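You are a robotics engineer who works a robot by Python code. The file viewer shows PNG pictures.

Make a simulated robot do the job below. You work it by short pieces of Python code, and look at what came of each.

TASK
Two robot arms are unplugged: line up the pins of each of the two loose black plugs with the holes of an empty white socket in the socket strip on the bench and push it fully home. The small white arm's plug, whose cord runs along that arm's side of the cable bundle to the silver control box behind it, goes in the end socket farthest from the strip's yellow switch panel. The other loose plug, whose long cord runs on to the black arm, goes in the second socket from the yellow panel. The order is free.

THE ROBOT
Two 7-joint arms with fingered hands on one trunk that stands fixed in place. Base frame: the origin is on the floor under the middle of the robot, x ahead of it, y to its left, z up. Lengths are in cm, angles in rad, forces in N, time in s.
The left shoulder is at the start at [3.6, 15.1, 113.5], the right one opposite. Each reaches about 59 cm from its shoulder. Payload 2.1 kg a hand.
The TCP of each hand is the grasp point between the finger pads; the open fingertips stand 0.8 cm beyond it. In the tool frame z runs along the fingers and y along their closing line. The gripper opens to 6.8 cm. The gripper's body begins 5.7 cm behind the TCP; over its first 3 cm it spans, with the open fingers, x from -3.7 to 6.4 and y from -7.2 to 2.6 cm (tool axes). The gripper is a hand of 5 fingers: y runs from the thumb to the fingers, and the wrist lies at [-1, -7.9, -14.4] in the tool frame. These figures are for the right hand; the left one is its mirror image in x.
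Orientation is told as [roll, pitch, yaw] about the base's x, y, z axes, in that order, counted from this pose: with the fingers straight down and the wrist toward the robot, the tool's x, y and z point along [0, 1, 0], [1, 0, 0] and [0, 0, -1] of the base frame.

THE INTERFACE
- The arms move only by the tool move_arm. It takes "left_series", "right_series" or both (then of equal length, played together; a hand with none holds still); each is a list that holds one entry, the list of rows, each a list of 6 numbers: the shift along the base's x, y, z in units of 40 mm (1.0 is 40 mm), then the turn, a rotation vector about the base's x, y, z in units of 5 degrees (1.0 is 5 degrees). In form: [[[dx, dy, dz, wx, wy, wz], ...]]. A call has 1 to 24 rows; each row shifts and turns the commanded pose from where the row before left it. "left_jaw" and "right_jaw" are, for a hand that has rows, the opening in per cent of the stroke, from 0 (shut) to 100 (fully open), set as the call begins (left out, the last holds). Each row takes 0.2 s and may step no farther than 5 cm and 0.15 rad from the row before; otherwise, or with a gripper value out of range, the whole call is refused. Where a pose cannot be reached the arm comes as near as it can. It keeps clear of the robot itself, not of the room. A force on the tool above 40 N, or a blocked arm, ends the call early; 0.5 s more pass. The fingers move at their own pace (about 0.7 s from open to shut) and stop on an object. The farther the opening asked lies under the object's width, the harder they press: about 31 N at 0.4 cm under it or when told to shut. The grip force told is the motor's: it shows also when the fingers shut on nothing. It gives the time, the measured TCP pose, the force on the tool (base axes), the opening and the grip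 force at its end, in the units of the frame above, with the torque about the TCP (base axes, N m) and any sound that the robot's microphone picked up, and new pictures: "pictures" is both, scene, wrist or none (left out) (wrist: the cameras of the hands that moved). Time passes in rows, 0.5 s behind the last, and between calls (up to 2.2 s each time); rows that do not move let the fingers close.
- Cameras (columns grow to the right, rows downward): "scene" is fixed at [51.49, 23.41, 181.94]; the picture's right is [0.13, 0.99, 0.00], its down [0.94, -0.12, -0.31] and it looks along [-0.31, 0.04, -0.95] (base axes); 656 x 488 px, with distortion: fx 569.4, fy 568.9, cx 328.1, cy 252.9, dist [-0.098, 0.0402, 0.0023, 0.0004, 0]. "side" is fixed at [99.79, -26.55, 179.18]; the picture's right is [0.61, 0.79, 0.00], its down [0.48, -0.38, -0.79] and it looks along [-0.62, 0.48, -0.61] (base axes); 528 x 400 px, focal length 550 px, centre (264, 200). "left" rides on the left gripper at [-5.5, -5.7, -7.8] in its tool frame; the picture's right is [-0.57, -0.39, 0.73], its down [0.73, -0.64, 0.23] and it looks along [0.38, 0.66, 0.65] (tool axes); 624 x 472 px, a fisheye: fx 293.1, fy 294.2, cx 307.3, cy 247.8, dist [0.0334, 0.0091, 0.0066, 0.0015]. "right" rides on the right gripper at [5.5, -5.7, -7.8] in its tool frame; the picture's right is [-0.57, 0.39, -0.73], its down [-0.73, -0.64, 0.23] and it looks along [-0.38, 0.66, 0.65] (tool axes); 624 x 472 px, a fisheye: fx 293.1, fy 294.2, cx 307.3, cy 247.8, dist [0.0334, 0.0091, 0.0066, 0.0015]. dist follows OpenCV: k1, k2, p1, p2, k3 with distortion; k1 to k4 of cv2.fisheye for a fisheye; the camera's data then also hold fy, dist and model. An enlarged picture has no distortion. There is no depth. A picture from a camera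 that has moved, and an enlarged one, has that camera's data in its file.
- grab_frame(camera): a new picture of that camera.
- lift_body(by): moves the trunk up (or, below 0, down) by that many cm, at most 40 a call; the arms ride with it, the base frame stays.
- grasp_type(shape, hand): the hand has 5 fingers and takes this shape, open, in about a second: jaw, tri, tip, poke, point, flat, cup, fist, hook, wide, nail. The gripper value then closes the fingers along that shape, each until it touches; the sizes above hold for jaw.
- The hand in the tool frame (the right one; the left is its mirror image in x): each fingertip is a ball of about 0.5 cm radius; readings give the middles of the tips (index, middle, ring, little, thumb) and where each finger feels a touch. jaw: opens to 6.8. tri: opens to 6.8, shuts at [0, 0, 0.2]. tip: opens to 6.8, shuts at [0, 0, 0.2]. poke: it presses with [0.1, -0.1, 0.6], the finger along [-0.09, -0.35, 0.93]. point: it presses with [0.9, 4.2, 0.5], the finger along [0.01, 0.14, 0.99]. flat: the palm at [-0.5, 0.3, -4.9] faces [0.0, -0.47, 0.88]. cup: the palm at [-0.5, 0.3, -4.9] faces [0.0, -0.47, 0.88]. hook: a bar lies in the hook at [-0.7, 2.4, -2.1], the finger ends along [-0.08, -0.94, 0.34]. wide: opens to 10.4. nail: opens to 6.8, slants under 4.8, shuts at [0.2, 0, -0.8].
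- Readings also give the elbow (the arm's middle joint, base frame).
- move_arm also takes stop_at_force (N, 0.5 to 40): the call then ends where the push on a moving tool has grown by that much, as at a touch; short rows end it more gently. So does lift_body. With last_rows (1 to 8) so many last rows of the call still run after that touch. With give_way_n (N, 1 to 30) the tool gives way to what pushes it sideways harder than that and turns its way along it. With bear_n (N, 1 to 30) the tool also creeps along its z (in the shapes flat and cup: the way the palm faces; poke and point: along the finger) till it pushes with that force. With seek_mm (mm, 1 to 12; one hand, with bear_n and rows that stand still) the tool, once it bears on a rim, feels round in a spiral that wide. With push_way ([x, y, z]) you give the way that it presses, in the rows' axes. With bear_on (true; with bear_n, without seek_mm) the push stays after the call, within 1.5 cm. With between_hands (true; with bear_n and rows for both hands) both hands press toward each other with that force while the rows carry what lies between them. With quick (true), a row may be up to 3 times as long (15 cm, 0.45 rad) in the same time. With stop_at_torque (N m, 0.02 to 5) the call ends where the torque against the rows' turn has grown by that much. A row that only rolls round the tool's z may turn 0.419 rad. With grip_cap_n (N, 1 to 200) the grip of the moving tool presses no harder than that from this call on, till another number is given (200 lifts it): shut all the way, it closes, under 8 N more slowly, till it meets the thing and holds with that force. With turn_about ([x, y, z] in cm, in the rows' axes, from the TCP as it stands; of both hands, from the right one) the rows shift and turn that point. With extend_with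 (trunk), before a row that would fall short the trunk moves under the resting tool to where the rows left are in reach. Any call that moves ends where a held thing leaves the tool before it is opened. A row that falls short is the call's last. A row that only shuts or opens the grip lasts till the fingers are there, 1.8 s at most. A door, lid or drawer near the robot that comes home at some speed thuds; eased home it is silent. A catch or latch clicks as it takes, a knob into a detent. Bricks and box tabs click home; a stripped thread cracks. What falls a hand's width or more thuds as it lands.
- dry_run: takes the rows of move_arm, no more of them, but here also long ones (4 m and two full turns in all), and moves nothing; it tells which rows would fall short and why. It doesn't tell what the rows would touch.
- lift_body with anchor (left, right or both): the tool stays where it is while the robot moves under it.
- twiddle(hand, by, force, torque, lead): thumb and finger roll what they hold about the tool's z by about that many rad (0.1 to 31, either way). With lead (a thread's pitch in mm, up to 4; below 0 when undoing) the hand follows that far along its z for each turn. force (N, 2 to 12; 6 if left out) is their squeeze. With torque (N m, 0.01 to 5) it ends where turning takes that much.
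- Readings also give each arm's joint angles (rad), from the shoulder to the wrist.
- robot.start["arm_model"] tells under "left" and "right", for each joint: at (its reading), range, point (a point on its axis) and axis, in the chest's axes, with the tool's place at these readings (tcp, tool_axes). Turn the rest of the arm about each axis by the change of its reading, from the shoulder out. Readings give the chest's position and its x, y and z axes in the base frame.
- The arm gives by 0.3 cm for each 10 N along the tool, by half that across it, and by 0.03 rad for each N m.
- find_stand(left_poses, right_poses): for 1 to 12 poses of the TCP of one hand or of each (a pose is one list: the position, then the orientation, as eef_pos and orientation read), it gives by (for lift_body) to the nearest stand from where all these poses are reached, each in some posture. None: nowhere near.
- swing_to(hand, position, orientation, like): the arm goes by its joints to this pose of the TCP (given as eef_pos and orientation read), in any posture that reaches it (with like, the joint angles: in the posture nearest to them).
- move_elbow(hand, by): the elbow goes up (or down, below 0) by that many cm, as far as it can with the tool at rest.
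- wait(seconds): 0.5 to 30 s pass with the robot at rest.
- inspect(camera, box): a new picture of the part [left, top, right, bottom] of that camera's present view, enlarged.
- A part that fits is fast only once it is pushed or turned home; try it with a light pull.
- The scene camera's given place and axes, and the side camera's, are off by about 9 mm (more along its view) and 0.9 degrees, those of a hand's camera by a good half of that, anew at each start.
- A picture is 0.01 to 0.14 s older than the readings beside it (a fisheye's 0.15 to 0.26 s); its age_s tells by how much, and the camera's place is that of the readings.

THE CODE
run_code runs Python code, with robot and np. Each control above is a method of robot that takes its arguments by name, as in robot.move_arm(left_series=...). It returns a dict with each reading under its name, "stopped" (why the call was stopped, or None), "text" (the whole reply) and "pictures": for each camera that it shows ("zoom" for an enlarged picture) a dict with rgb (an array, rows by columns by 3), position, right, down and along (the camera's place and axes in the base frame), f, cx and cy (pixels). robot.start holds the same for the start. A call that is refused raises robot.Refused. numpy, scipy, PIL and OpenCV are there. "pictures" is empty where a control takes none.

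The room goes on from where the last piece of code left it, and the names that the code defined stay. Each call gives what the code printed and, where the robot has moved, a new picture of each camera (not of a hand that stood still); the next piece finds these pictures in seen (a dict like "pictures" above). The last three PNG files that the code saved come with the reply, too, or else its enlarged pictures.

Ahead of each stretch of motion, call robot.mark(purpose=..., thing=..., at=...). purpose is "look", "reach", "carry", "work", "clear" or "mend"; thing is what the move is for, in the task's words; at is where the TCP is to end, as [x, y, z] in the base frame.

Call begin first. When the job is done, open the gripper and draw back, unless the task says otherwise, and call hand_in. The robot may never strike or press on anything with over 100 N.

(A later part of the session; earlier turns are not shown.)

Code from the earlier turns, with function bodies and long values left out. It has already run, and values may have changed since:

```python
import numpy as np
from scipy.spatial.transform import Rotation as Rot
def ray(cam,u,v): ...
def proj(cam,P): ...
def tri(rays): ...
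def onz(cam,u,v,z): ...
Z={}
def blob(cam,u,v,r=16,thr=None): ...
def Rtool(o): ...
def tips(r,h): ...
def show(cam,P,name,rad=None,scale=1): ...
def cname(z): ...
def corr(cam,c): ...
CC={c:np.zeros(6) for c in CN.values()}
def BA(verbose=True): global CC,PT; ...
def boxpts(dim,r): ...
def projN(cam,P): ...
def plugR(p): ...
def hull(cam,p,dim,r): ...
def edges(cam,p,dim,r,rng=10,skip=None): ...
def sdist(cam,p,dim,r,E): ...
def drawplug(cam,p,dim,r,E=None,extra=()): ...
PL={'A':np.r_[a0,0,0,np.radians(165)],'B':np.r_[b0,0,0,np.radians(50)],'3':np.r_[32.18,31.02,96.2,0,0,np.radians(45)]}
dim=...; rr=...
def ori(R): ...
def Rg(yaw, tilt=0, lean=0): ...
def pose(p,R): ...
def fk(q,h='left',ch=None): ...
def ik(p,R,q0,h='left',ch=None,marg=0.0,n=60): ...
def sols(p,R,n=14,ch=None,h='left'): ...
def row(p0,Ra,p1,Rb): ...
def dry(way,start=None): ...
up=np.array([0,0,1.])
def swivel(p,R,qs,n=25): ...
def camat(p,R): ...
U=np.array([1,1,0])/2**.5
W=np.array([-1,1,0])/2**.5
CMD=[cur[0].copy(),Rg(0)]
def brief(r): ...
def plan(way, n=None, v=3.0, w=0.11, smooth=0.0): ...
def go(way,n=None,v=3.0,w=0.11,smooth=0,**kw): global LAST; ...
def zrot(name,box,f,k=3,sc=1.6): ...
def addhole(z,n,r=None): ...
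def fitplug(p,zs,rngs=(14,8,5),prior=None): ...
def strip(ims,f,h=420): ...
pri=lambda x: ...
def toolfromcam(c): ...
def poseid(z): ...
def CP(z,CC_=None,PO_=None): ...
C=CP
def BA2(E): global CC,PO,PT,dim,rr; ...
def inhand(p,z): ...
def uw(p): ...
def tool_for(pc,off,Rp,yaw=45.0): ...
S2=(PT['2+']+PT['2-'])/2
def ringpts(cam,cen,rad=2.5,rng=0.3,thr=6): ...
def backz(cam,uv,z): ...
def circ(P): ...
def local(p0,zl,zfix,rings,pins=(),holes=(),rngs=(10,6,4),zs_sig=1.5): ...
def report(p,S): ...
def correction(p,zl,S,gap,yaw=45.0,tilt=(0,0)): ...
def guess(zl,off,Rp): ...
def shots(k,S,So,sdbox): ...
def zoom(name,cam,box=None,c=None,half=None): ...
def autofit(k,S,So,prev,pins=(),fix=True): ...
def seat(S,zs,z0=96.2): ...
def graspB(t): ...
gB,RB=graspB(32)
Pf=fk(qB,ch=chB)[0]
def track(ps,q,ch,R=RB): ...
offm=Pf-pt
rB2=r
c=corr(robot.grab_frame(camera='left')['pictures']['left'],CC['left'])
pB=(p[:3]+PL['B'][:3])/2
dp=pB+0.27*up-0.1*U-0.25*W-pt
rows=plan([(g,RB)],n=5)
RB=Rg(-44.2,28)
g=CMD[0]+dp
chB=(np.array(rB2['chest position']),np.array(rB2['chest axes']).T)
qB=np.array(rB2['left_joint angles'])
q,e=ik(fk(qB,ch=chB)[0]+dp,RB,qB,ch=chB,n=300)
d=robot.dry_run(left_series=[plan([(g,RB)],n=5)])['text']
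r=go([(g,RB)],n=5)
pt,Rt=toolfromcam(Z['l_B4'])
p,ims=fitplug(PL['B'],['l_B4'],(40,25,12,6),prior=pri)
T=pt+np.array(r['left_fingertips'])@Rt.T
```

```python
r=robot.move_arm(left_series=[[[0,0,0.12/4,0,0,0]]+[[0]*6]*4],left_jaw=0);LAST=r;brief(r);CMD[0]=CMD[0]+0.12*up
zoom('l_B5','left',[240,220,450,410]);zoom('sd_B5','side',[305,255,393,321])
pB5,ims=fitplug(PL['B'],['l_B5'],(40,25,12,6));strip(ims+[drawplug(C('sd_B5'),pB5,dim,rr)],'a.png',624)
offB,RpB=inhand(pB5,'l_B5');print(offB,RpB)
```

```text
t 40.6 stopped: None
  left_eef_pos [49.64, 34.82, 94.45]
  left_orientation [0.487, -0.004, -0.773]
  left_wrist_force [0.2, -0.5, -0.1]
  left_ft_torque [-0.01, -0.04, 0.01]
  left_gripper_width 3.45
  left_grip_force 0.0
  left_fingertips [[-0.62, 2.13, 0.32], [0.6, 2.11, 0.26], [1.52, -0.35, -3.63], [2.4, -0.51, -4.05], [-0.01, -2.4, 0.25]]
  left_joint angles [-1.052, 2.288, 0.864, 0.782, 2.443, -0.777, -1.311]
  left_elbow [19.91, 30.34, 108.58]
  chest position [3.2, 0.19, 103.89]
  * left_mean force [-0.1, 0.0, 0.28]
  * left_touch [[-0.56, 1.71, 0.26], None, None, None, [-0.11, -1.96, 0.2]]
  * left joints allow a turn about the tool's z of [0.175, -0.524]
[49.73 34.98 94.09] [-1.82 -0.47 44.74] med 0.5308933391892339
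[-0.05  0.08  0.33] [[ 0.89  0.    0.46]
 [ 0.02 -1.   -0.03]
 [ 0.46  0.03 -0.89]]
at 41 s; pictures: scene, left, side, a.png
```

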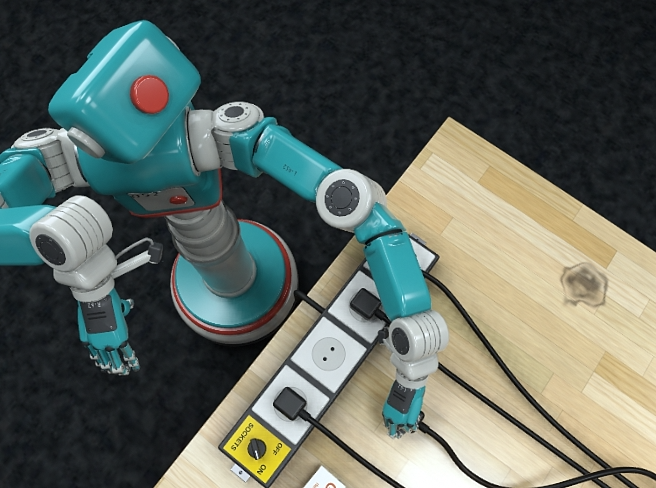

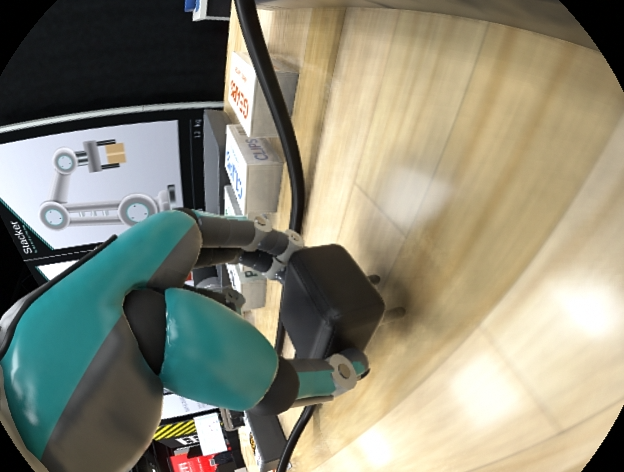

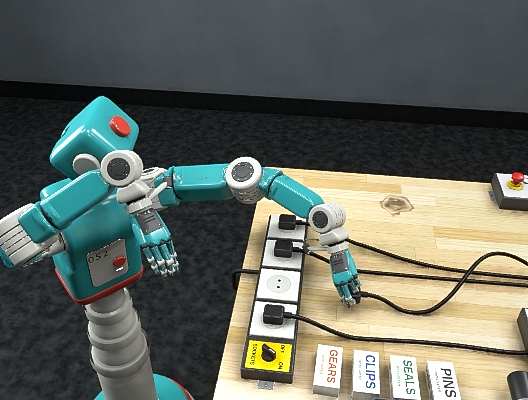

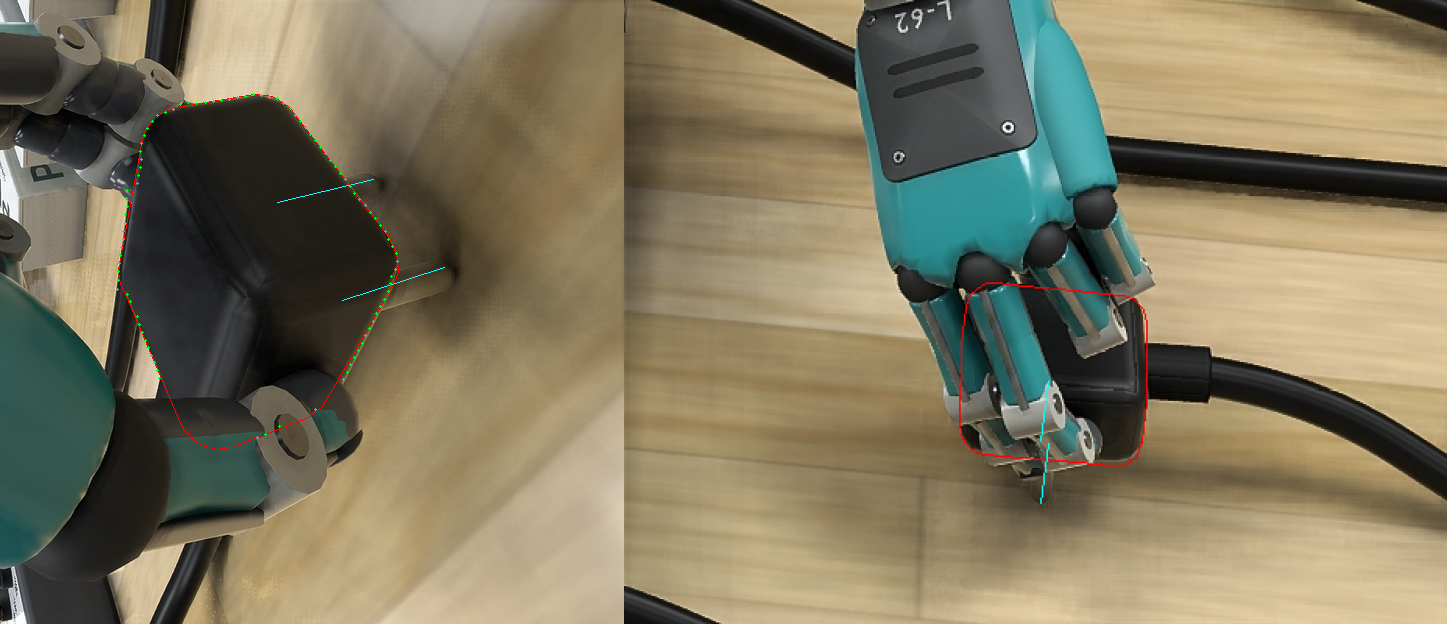

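```python
r=robot.wait(seconds=0.5);LAST=r;brief(r)
zoom('l_B6','left',[240,220,450,410]);zoom('sd_B6','side',[305,255,393,321])
pB6,ims=fitplug(pB5,['l_B6'],(40,25,12,6));strip(ims+[drawplug(C('sd_B6'),pB6,dim,rr)],'a.png',624)
offB,RpB=inhand(pB6,'l_B6');print(offB,RpB)
```

```text
t 41.1 stopped: None
  left_eef_pos [49.63, 34.85, 94.42]
  left_orientation [0.486, -0.004, -0.773]
  left_wrist_force [0.6, -0.3, 0.0]
  left_ft_torque [0.03, -0.08, 0.01]
  left_gripper_width 2.85
  left_grip_force 31.2
  left_fingertips [[-0.71, 1.88, 0.33], [0.58, 1.9, 0.22], [1.61, -0.34, -3.87], [2.45, -0.47, -4.28], [-0.04, -2.0, 0.28]]
  left_joint angles [-1.052, 2.288, 0.864, 0.784, 2.443, -0.777, -1.309]
  left_elbow [19.91, 30.34, 108.58]
  chest position [3.2, 0.21, 103.89]
  * left_mean force [-0.14, -0.06, 0.23]
  * left_touch [[-0.72, 1.7, 0.36], [0.54, 1.66, 0.25], None, None, [-0.06, -1.86, 0.2]]
[49.61 35.1  94.08] [-1.64 -0.1  44.17] med 0.5432241396636073
[-0.06 -0.06  0.3 ] [[ 0.88  0.01  0.47]
 [ 0.03 -1.   -0.02]
 [ 0.47  0.03 -0.88]]
at 41 s; pictures: scene, left, side, a.png
```

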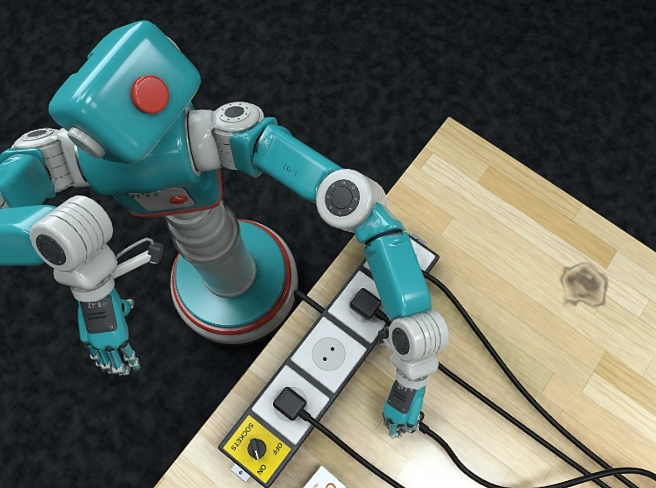

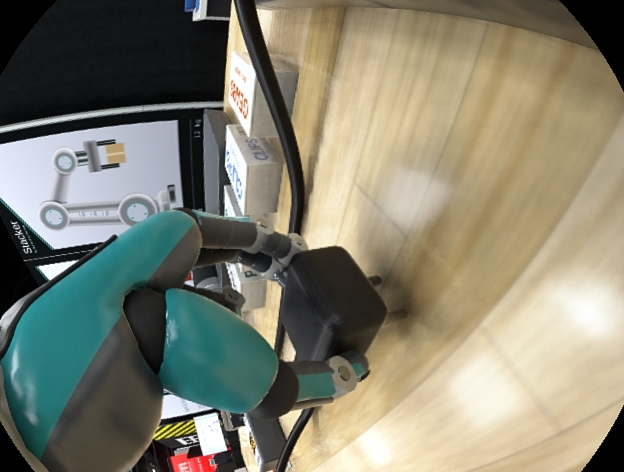

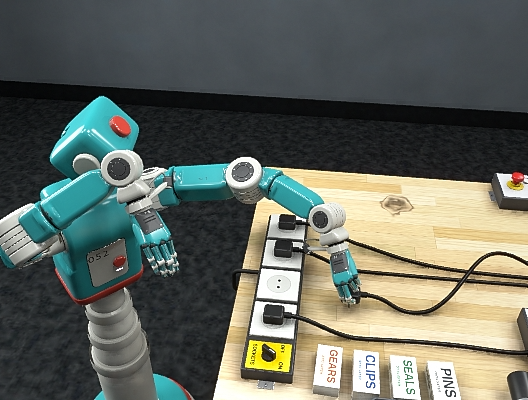

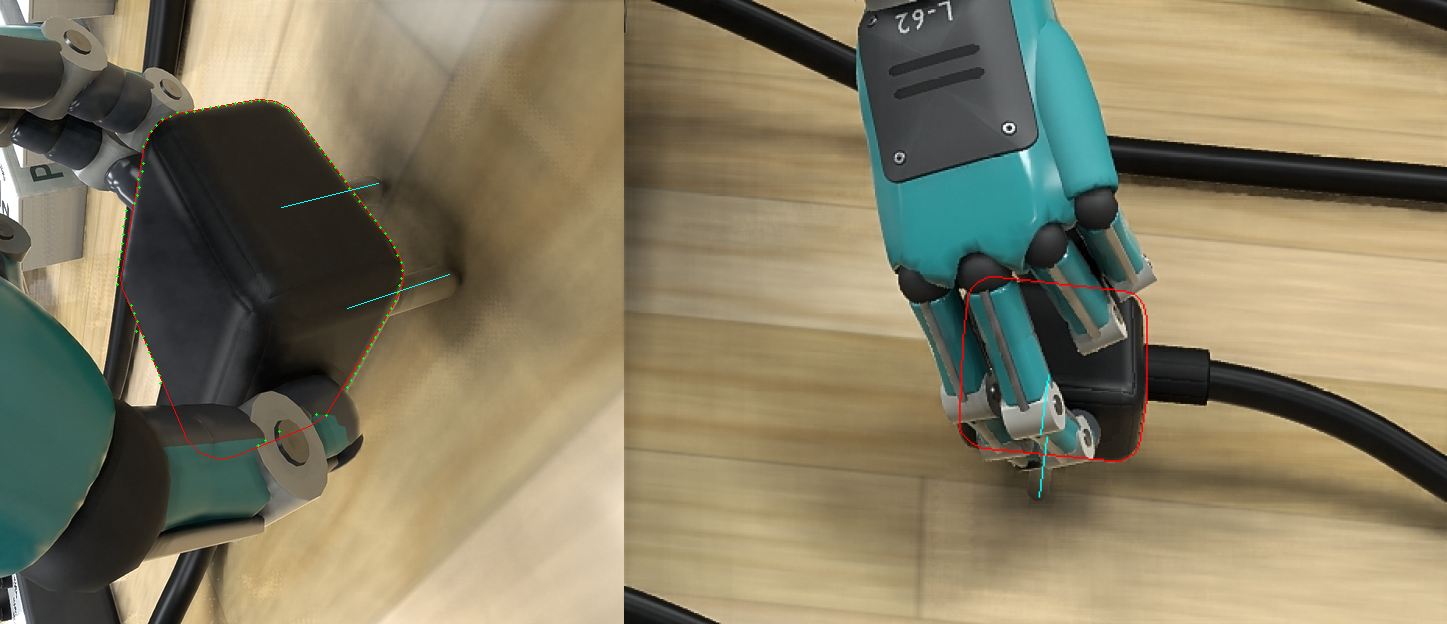

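```python
pt,Rt=toolfromcam(Z['l_B6']);dC=CMD[0]-pt
p2,R2=tool_for(S2+(3.1+0.7)*up,offB,Rt.T@Rot.from_euler('z',44.5,degrees=True).as_matrix());R2=R2@Rt.T@CMD[1];p2=p2+dC
print(p2,np.degrees(ori(R2)),dC)
way=[(CMD[0]+2.5*up-0.7*U,CMD[1]),(p2+9*U+0.6*up,R2),(p2+3*U+0.7*up,R2),(p2,R2)]
rows=plan(way,v=1.6,smooth=2);d=robot.dry_run(left_series=[rows+[[0,0,-0.3,0,0,0]]*3])['text'];print(len(rows),d);assert d.startswith('every')
robot.mark(purpose='carry',thing="black arm's plug",at=[float(v) for v in p2])
r=go(way,v=1.6,smooth=2)
SD2=[236,238,324,304]
shots(11,S2,None,SD2)
pB11=autofit(11,S2,None,(offB,RpB))
```

```text
[39.23 24.6  98.92] [ 28.    0.  -43.7] [ 0.33  0.08 -0.13]
13 every row is in reach
left fingertips at the last pose, as now bent (base frame): [[40.0, 22.8, 94.9], [40.7, 23.6, 95.6], [38.4, 24.5, 99.6], [38.6, 24.9, 100.4], [37.5, 25.9, 95.3]]
t 44.2 stopped: None
  left_eef_pos [38.85, 24.3, 99.19]
  left_orientation [0.485, -0.002, -0.767]
  left_wrist_force [1.4, 2.1, -1.6]
  left_ft_torque [-0.02, 0.02, -0.01]
  left_gripper_width 2.46
  left_grip_force 31.3
  left_fingertips [[-0.69, 1.67, 0.2], [0.54, 1.62, 0.21], [1.62, -0.31, -4.34], [2.38, -0.37, -4.61], [-0.03, -2.34, 0.09]]
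  left_joint angles [-0.091, 2.166, 0.264, 1.967, 1.78, -0.618, -0.25]
  left_elbow [9.69, 32.78, 115.27]
  chest position [3.31, 0.24, 103.59]
  * left_touch [[-0.7, 1.42, 0.15], [0.52, 1.41, 0.23], None, None, [0.01, -2.13, 0.1]]
  * left joints allow a turn about the tool's z of [2.094, 0.0]
[38.6  24.68 98.91] [ 1.46  4.79 45.65] med 0.49292549086554516
plug [38.61 24.68 98.91] [ 1.49  4.97 45.53] sd [0.01 0.01 0.01] [0.35 0.26 0.39] pose off [0.01 0.01 0.03] [-0.01 -0.03 -0.04]
tips-holes (u,w,z): [-0.45  0.34  0.9 ] [-0.44  0.34  0.85] body bottom gap 2.7662650212032247
(array([-0.09, -0.38,  0.18]), array([[ 0.84,  0.03,  0.54],
       [ 0.01, -1.  ,  0.03],
       [ 0.54, -0.02, -0.84]]))
at 44 s; pictures: scene, left, side, a.png, b.png, c.png
```

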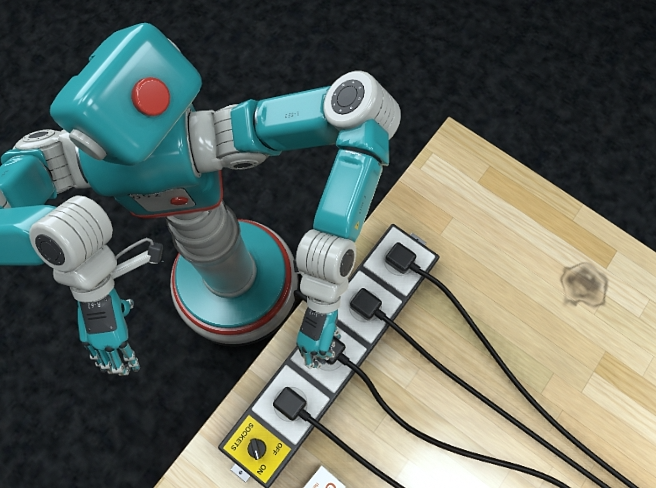

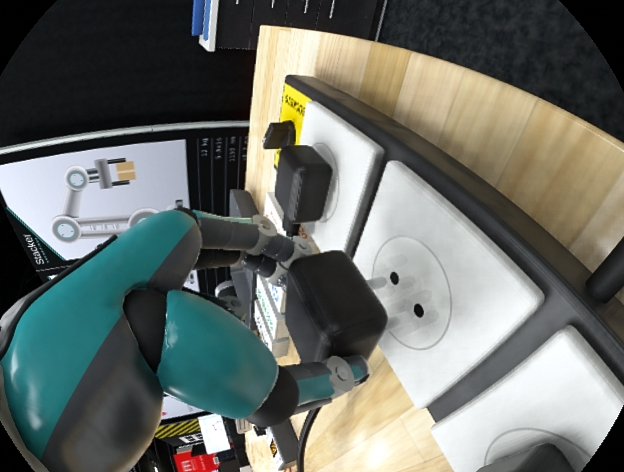

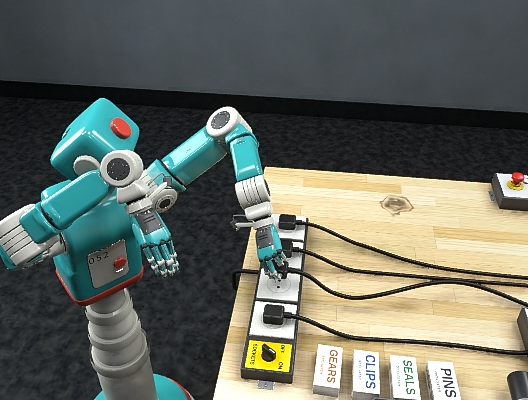

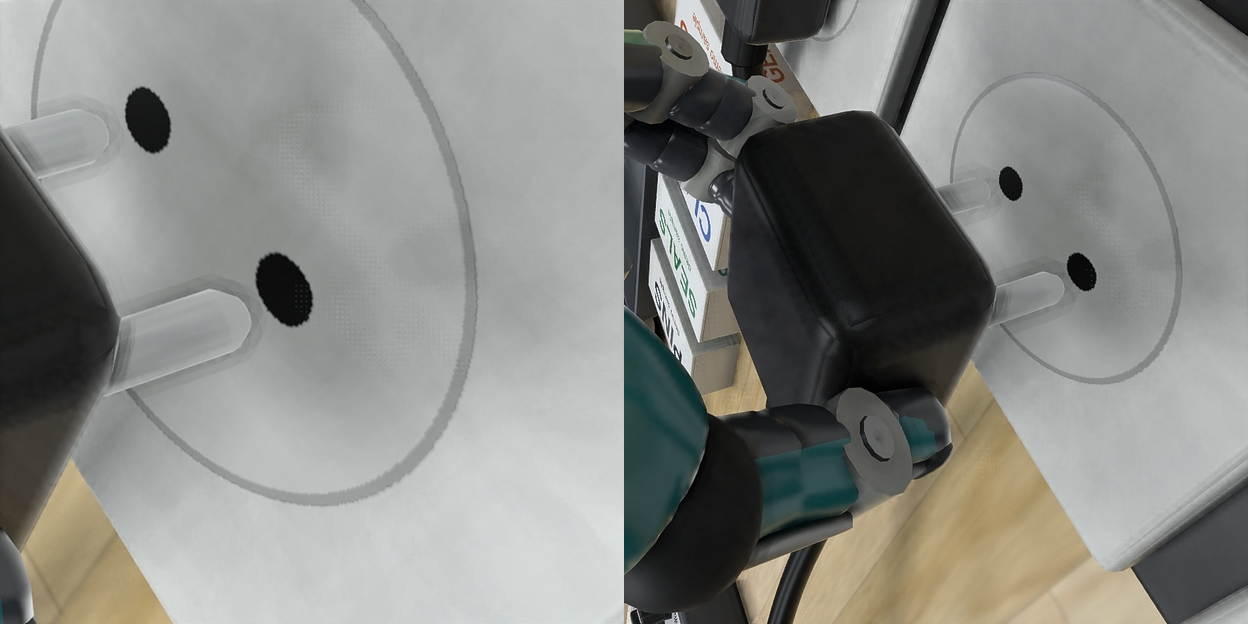

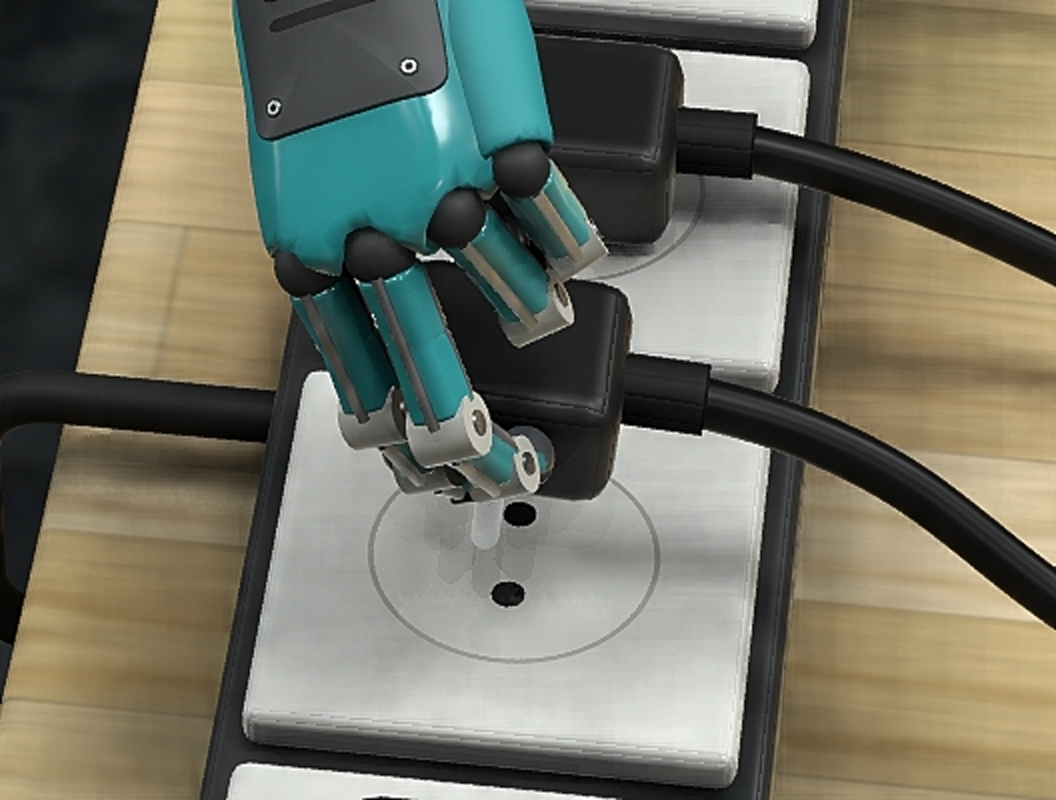

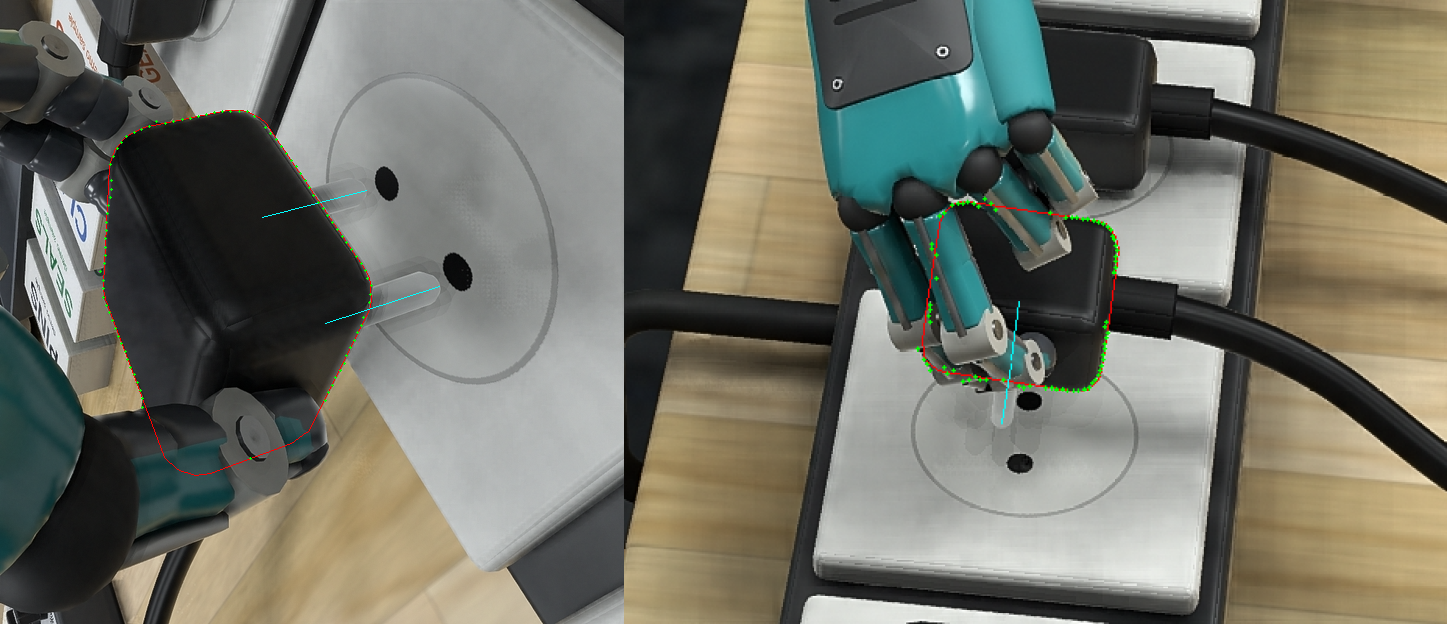

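```python
pn,Rn=correction(pB11,'l_P11',S2,0.2,yaw=45.0,tilt=(0,-0.5));print(pn-CMD[0],np.degrees(ori(Rn)))
robot.mark(purpose='carry',thing="black arm's plug",at=[float(v) for v in pn])
r=go([(pn,Rn)],n=4)
shots(12,S2,None,SD2)
pB12=autofit(12,S2,None,inhand(pB11,'l_P11'))
```

```text
[ 0.27 -0.09 -0.66] [ 33.45  -1.56 -44.24]
t 45.3 stopped: None
  left_eef_pos [39.1, 24.36, 98.44]
  left_orientation [0.58, -0.026, -0.772]
  left_wrist_force [1.1, 1.1, -1.2]
  left_ft_torque [-0.05, 0.05, 0.01]
  left_gripper_width 2.46
  left_grip_force 30.9
  left_fingertips [[-0.69, 1.67, 0.2], [0.54, 1.62, 0.21], [1.62, -0.31, -4.34], [2.31, -0.34, -4.56], [-0.03, -2.33, 0.1]]
  left_joint angles [-0.066, 2.19, 0.183, 2.053, 1.52, -0.51, -0.047]
  left_elbow [9.56, 32.53, 115.83]
  chest position [3.3, 0.25, 103.6]
  * left_touch [[-0.7, 1.46, 0.18], [0.56, 1.47, 0.19], None, None, [0.0, -2.23, 0.04]]
  * left joints allow a turn about the tool's z of [0.0, 0.0]
[38.92 24.62 98.23] [-0.41  1.38 46.12] med 0.41672886494549033
plug [38.93 24.57 98.24] [-0.38  1.63 45.94] sd [0.01 0.01 0.01] [0.33 0.23 0.39] pose off [-0.08 -0.04  0.  ] [ 0.02  0.27 -0.  ]
tips-holes (u,w,z): [-0.13 -0.07  0.2 ] [-0.1  -0.07  0.21] body bottom gap 2.10016960015723
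(array([-0.1 , -0.36,  0.22]), array([[ 0.82,  0.01,  0.57],
       [-0.  , -1.  ,  0.02],
       [ 0.57, -0.02, -0.82]]))
at 45 s; pictures: scene, left, side, a.png, b.png, c.png
```

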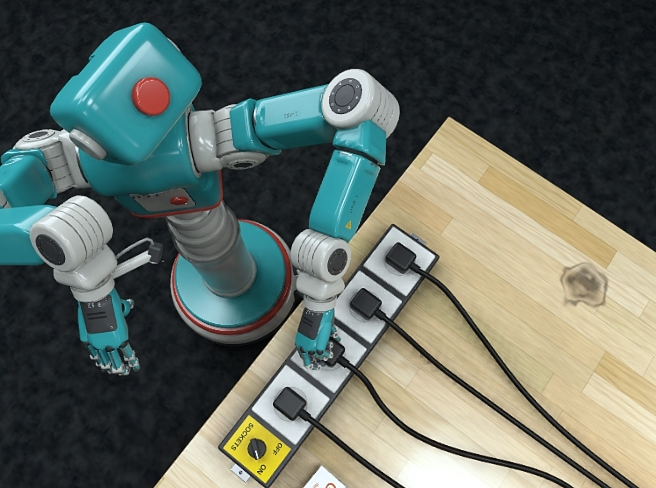

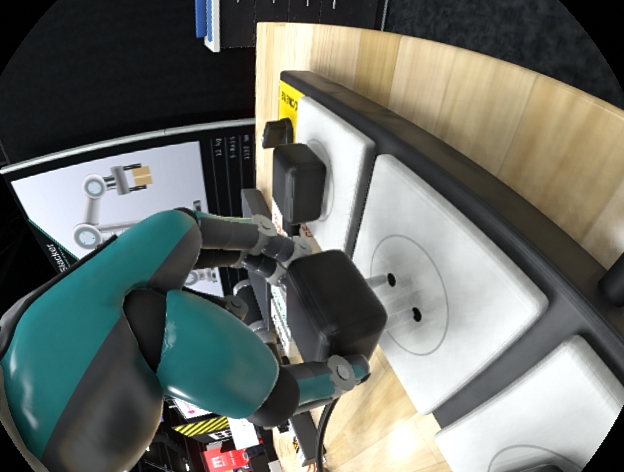

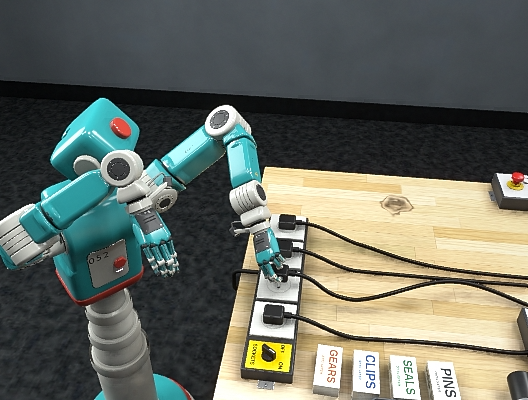

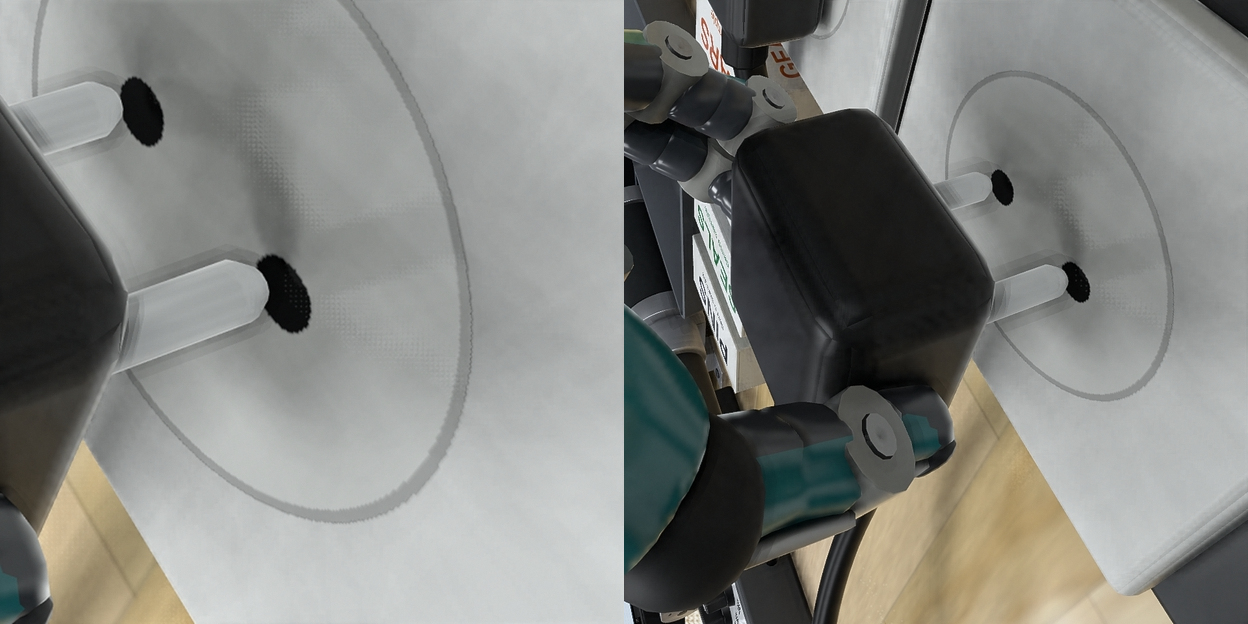

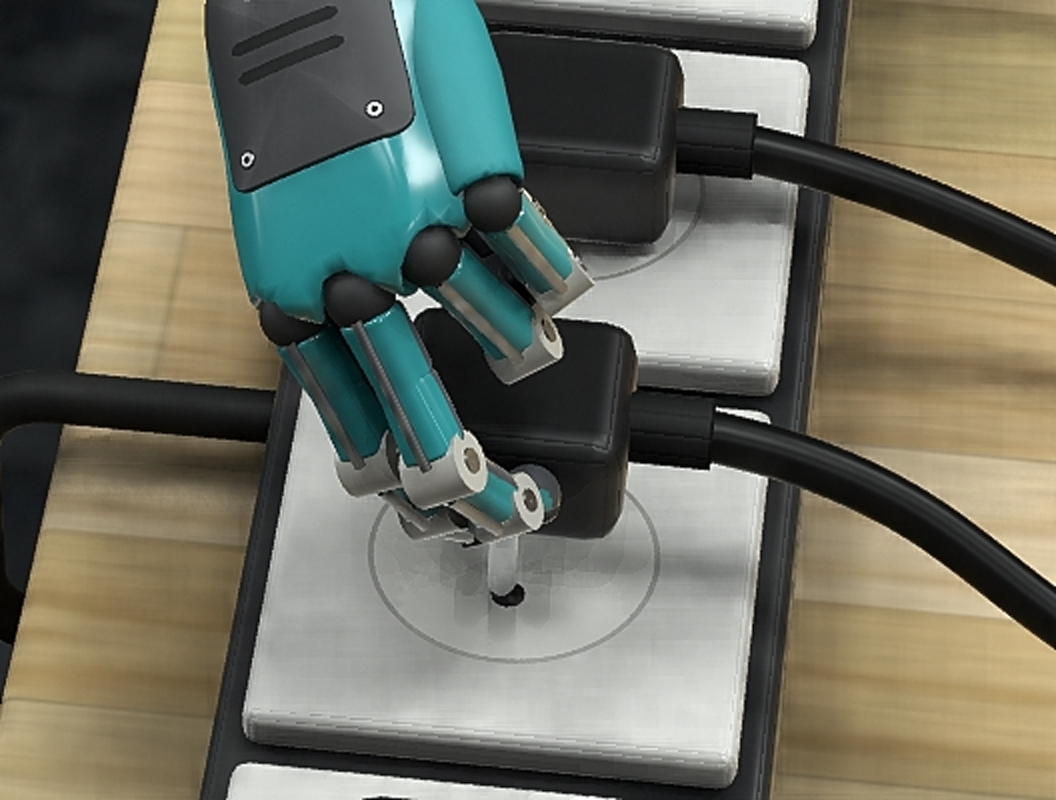

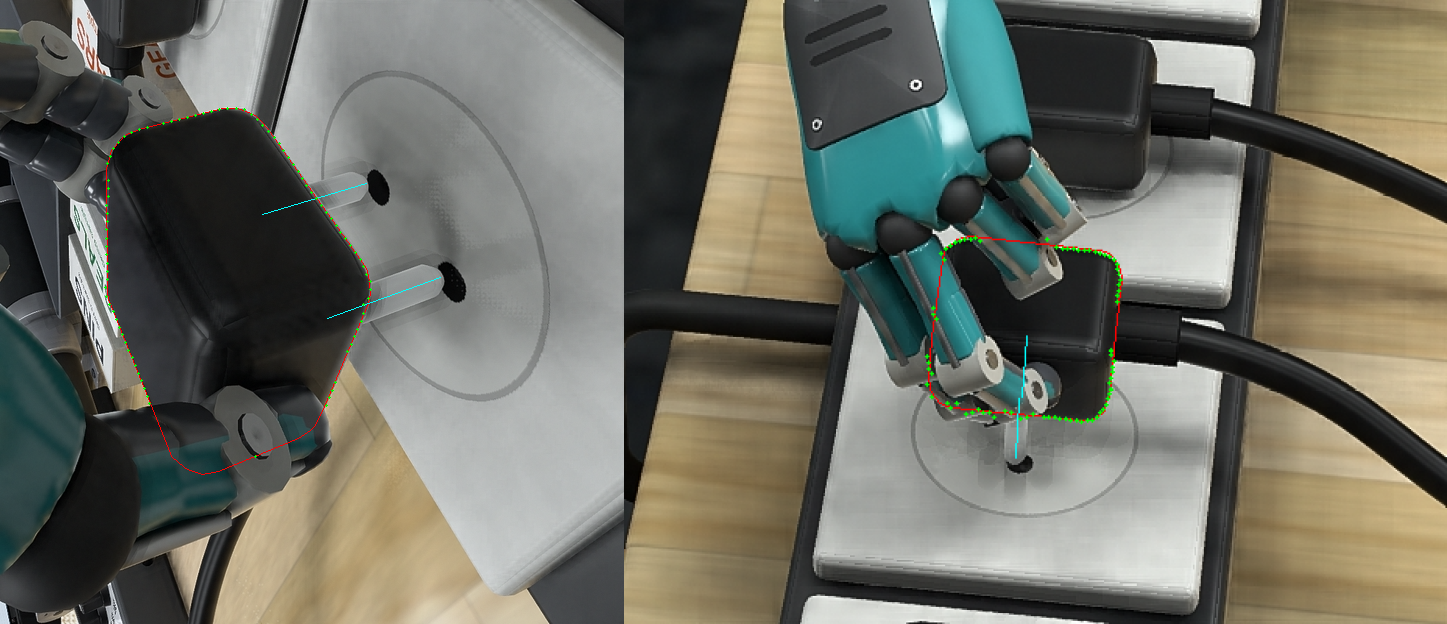

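```python
pn,Rn=correction(pB12,'l_P12',S2,0.1,yaw=45.0,tilt=(0,0));print(pn-CMD[0],np.degrees(ori(Rn)))
rows=plan([(pn,Rn)],n=2)+[[0,0,-0.12/4,0,0,0]]*6
d=robot.dry_run(left_series=[rows+[[0,0,-0.7/4,0,0,0]]*4])['text'];print(d);assert d.startswith('every')
robot.mark(purpose='work',thing="black arm's plug",at=[float(v) for v in pn-2.0*up])
r=robot.move_arm(left_series=[rows],stop_at_force=5);LAST=r;brief(r)
CMD[0]=pn-0.72*up;CMD[1]=Rn
shots(13,S2,None,SD2)
pB13=autofit(13,S2,None,inhand(pB12,'l_P12'))
```

```text
[-0.02  0.04 -0.1 ] [ 35.08  -1.17 -45.23]
every row is in reach
left fingertips at the last pose, as now bent (base frame): [[40.0, 23.0, 94.3], [40.7, 23.7, 94.9], [38.1, 23.9, 99.3], [38.4, 24.2, 99.9], [37.5, 26.2, 94.7]]
t 47.2 stopped: None
  left_eef_pos [39.08, 24.34, 97.65]
  left_orientation [0.607, -0.024, -0.789]
  left_wrist_force [2.5, 1.6, 2.8]
  left_ft_torque [0.0, 0.01, 0.03]
  left_gripper_width 2.46
  left_grip_force 31.1
  left_fingertips [[-0.63, 1.62, 0.26], [0.54, 1.62, 0.21], [1.62, -0.31, -4.34], [2.31, -0.34, -4.56], [-0.03, -2.33, 0.1]]
  left_joint angles [-0.077, 2.18, 0.166, 2.077, 1.421, -0.489, 0.009]
  left_elbow [9.86, 33.01, 115.37]
  chest position [3.26, 0.22, 103.6]
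  * left_touch [[-0.64, 1.46, 0.17], [0.49, 1.48, 0.21], None, None, [-0.04, -2.28, 0.19]]
  * left joints allow a turn about the tool's z of [0.0, 0.0]
[38.92 24.64 97.52] [-0.55 -1.13 45.13] med 0.3339812524653736
plug [38.9  24.6  97.52] [-0.53 -0.94 45.29] sd [0.01 0.01 0.01] [0.32 0.24 0.39] pose off [-0.03 -0.03 -0.01] [ 0.03  0.14 -0.12]
tips-holes (u,w,z): [ 0.02 -0.03 -0.53] [ 0.03 -0.03 -0.52] body bottom gap 1.3732822760486556
(array([-0.06, -0.36,  0.22]), array([[ 0.83,  0.  ,  0.55],
       [-0.01, -1.  ,  0.02],
       [ 0.55, -0.02, -0.83]]))
at 47 s; pictures: scene, left, side, a.png, b.png, c.png
```

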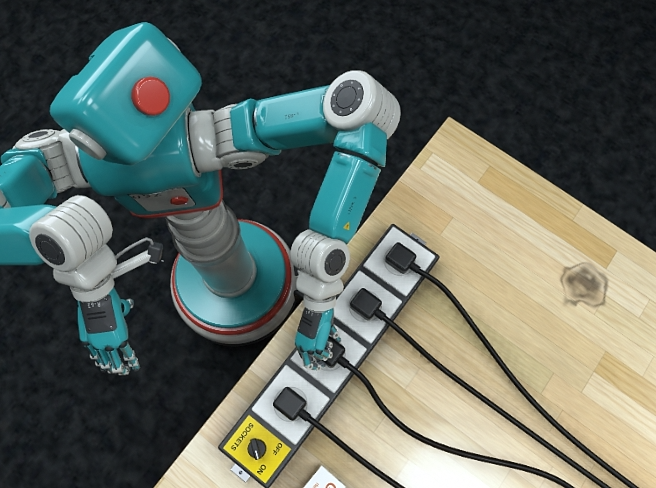

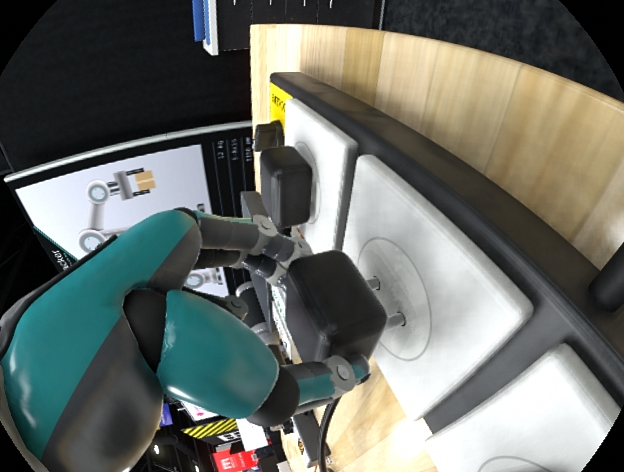

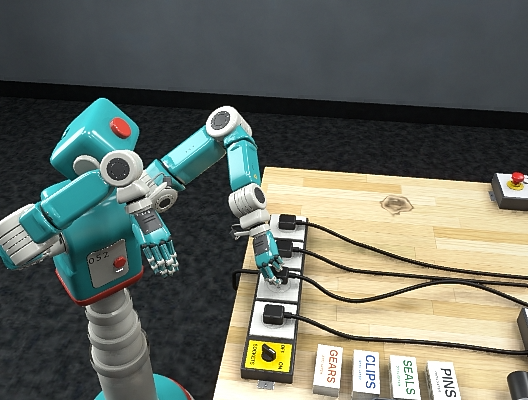

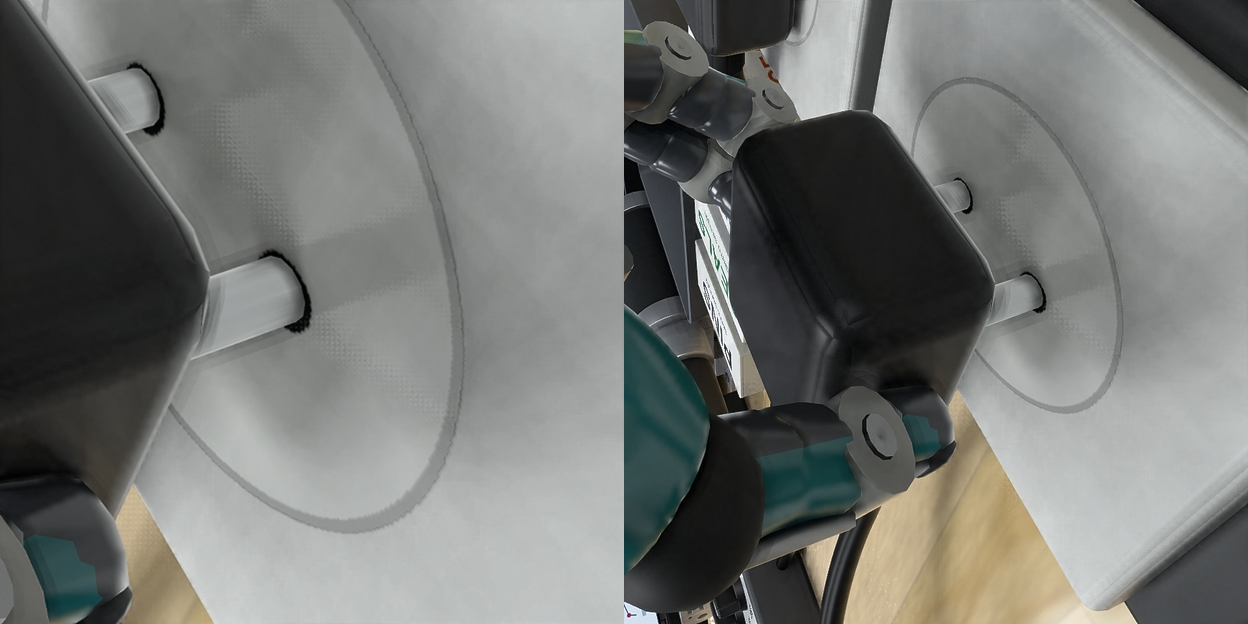

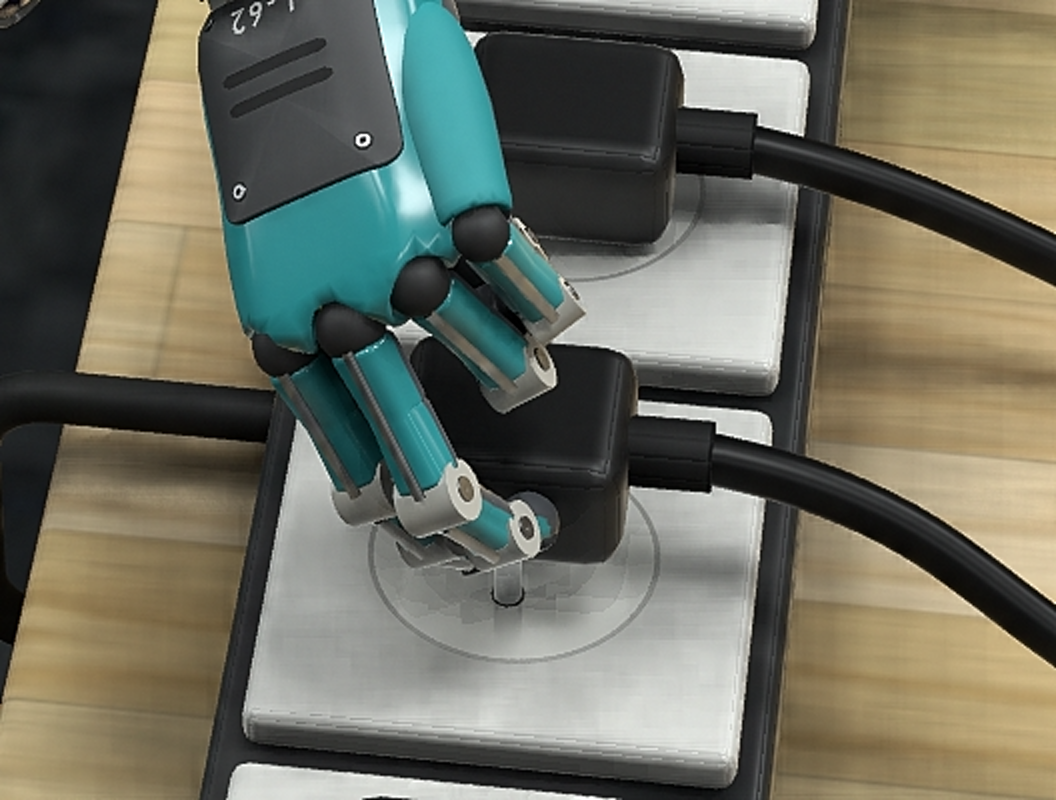

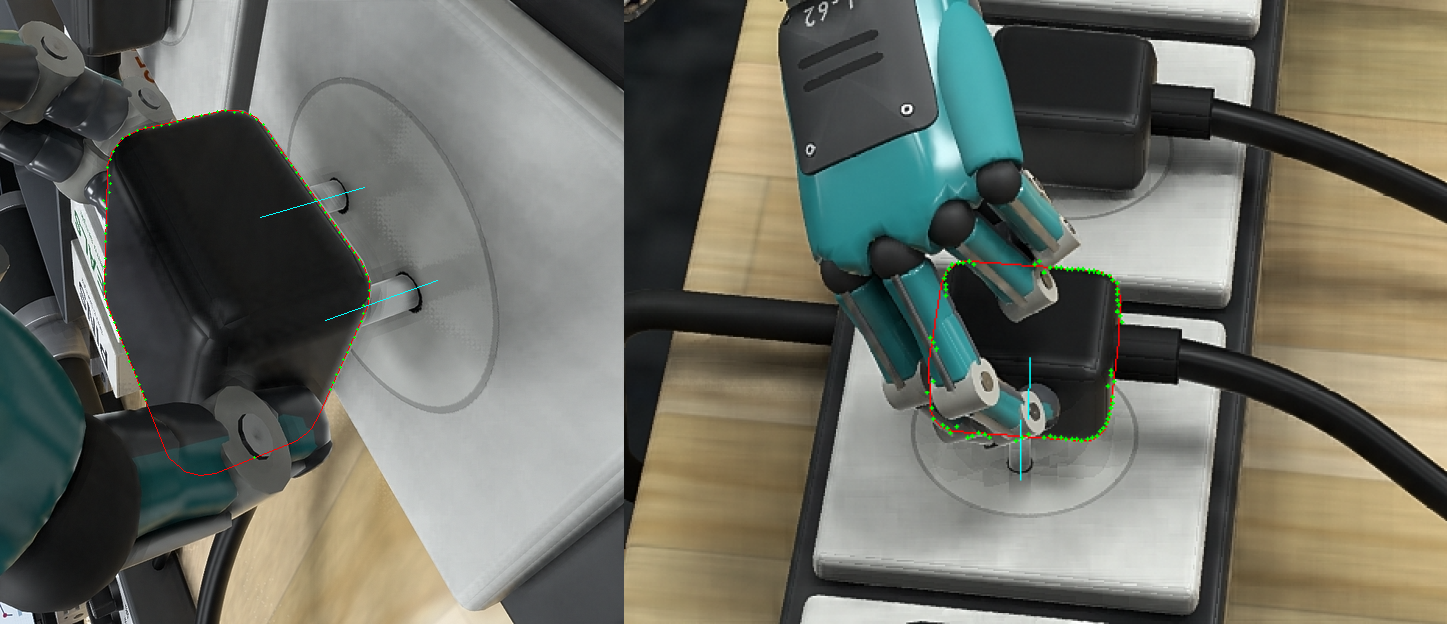

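```python
rows=[[0,0,-0.19/4,0,0,0]]*12
r=robot.move_arm(left_series=[rows],stop_at_force=25);LAST=r;brief(r)
CMD[0]=CMD[0]-2.28*up
shots(14,S2,None,SD2)
pB14=autofit(14,S2,None,inhand(pB13,'l_P13'));_=seat(S2,['sd_P14'])
```

```text
t 50.1 stopped: None
  left_eef_pos [38.95, 24.21, 95.84]
  left_orientation [0.615, -0.026, -0.787]
  left_wrist_force [1.5, 0.7, 19.7]
  left_ft_torque [0.01, -0.02, 0.23]
  left_gripper_width 2.71
  left_grip_force 31.3
  left_fingertips [[-0.56, 1.62, 0.29], [0.86, 1.57, 0.12], [1.62, -0.31, -4.34], [2.31, -0.34, -4.56], [0.42, -2.27, 0.16]]
  left_joint angles [-0.148, 2.142, 0.178, 2.1, 1.237, -0.483, 0.141]
  left_elbow [10.35, 33.25, 114.78]
  chest position [2.88, 0.0, 103.56]
  * left_touch [[-0.46, 1.48, 0.17], [0.84, 1.43, 0.15], None, None, [0.38, -2.23, 0.07]]
  * left joints allow a turn about the tool's z of [0.0, -2.618]
  * heard snap
[39.   24.68 96.17] [ 0.67 -0.14 44.97] med 0.28525004681347
plug [38.95 24.58 96.14] [ 0.64 -0.09 44.68] sd [0.01 0.01 0.01] [0.32 0.25 0.41] pose off [ 0.03 -0.1  -0.03] [ 0.03 -0.02 -0.02]
tips-holes (u,w,z): [ 0.   -0.02 -1.9 ] [-0.01 -0.02 -1.92] body bottom gap -0.008664112505655908
(array([ 0.35, -0.34,  0.05]), array([[ 0.82,  0.02,  0.58],
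       [ 0.  , -1.  ,  0.04],
       [ 0.58, -0.03, -0.82]]))
['sd_P14'] gap -0.059
at 50 s; pictures: scene, left, side, a.png, b.png, c.png
```

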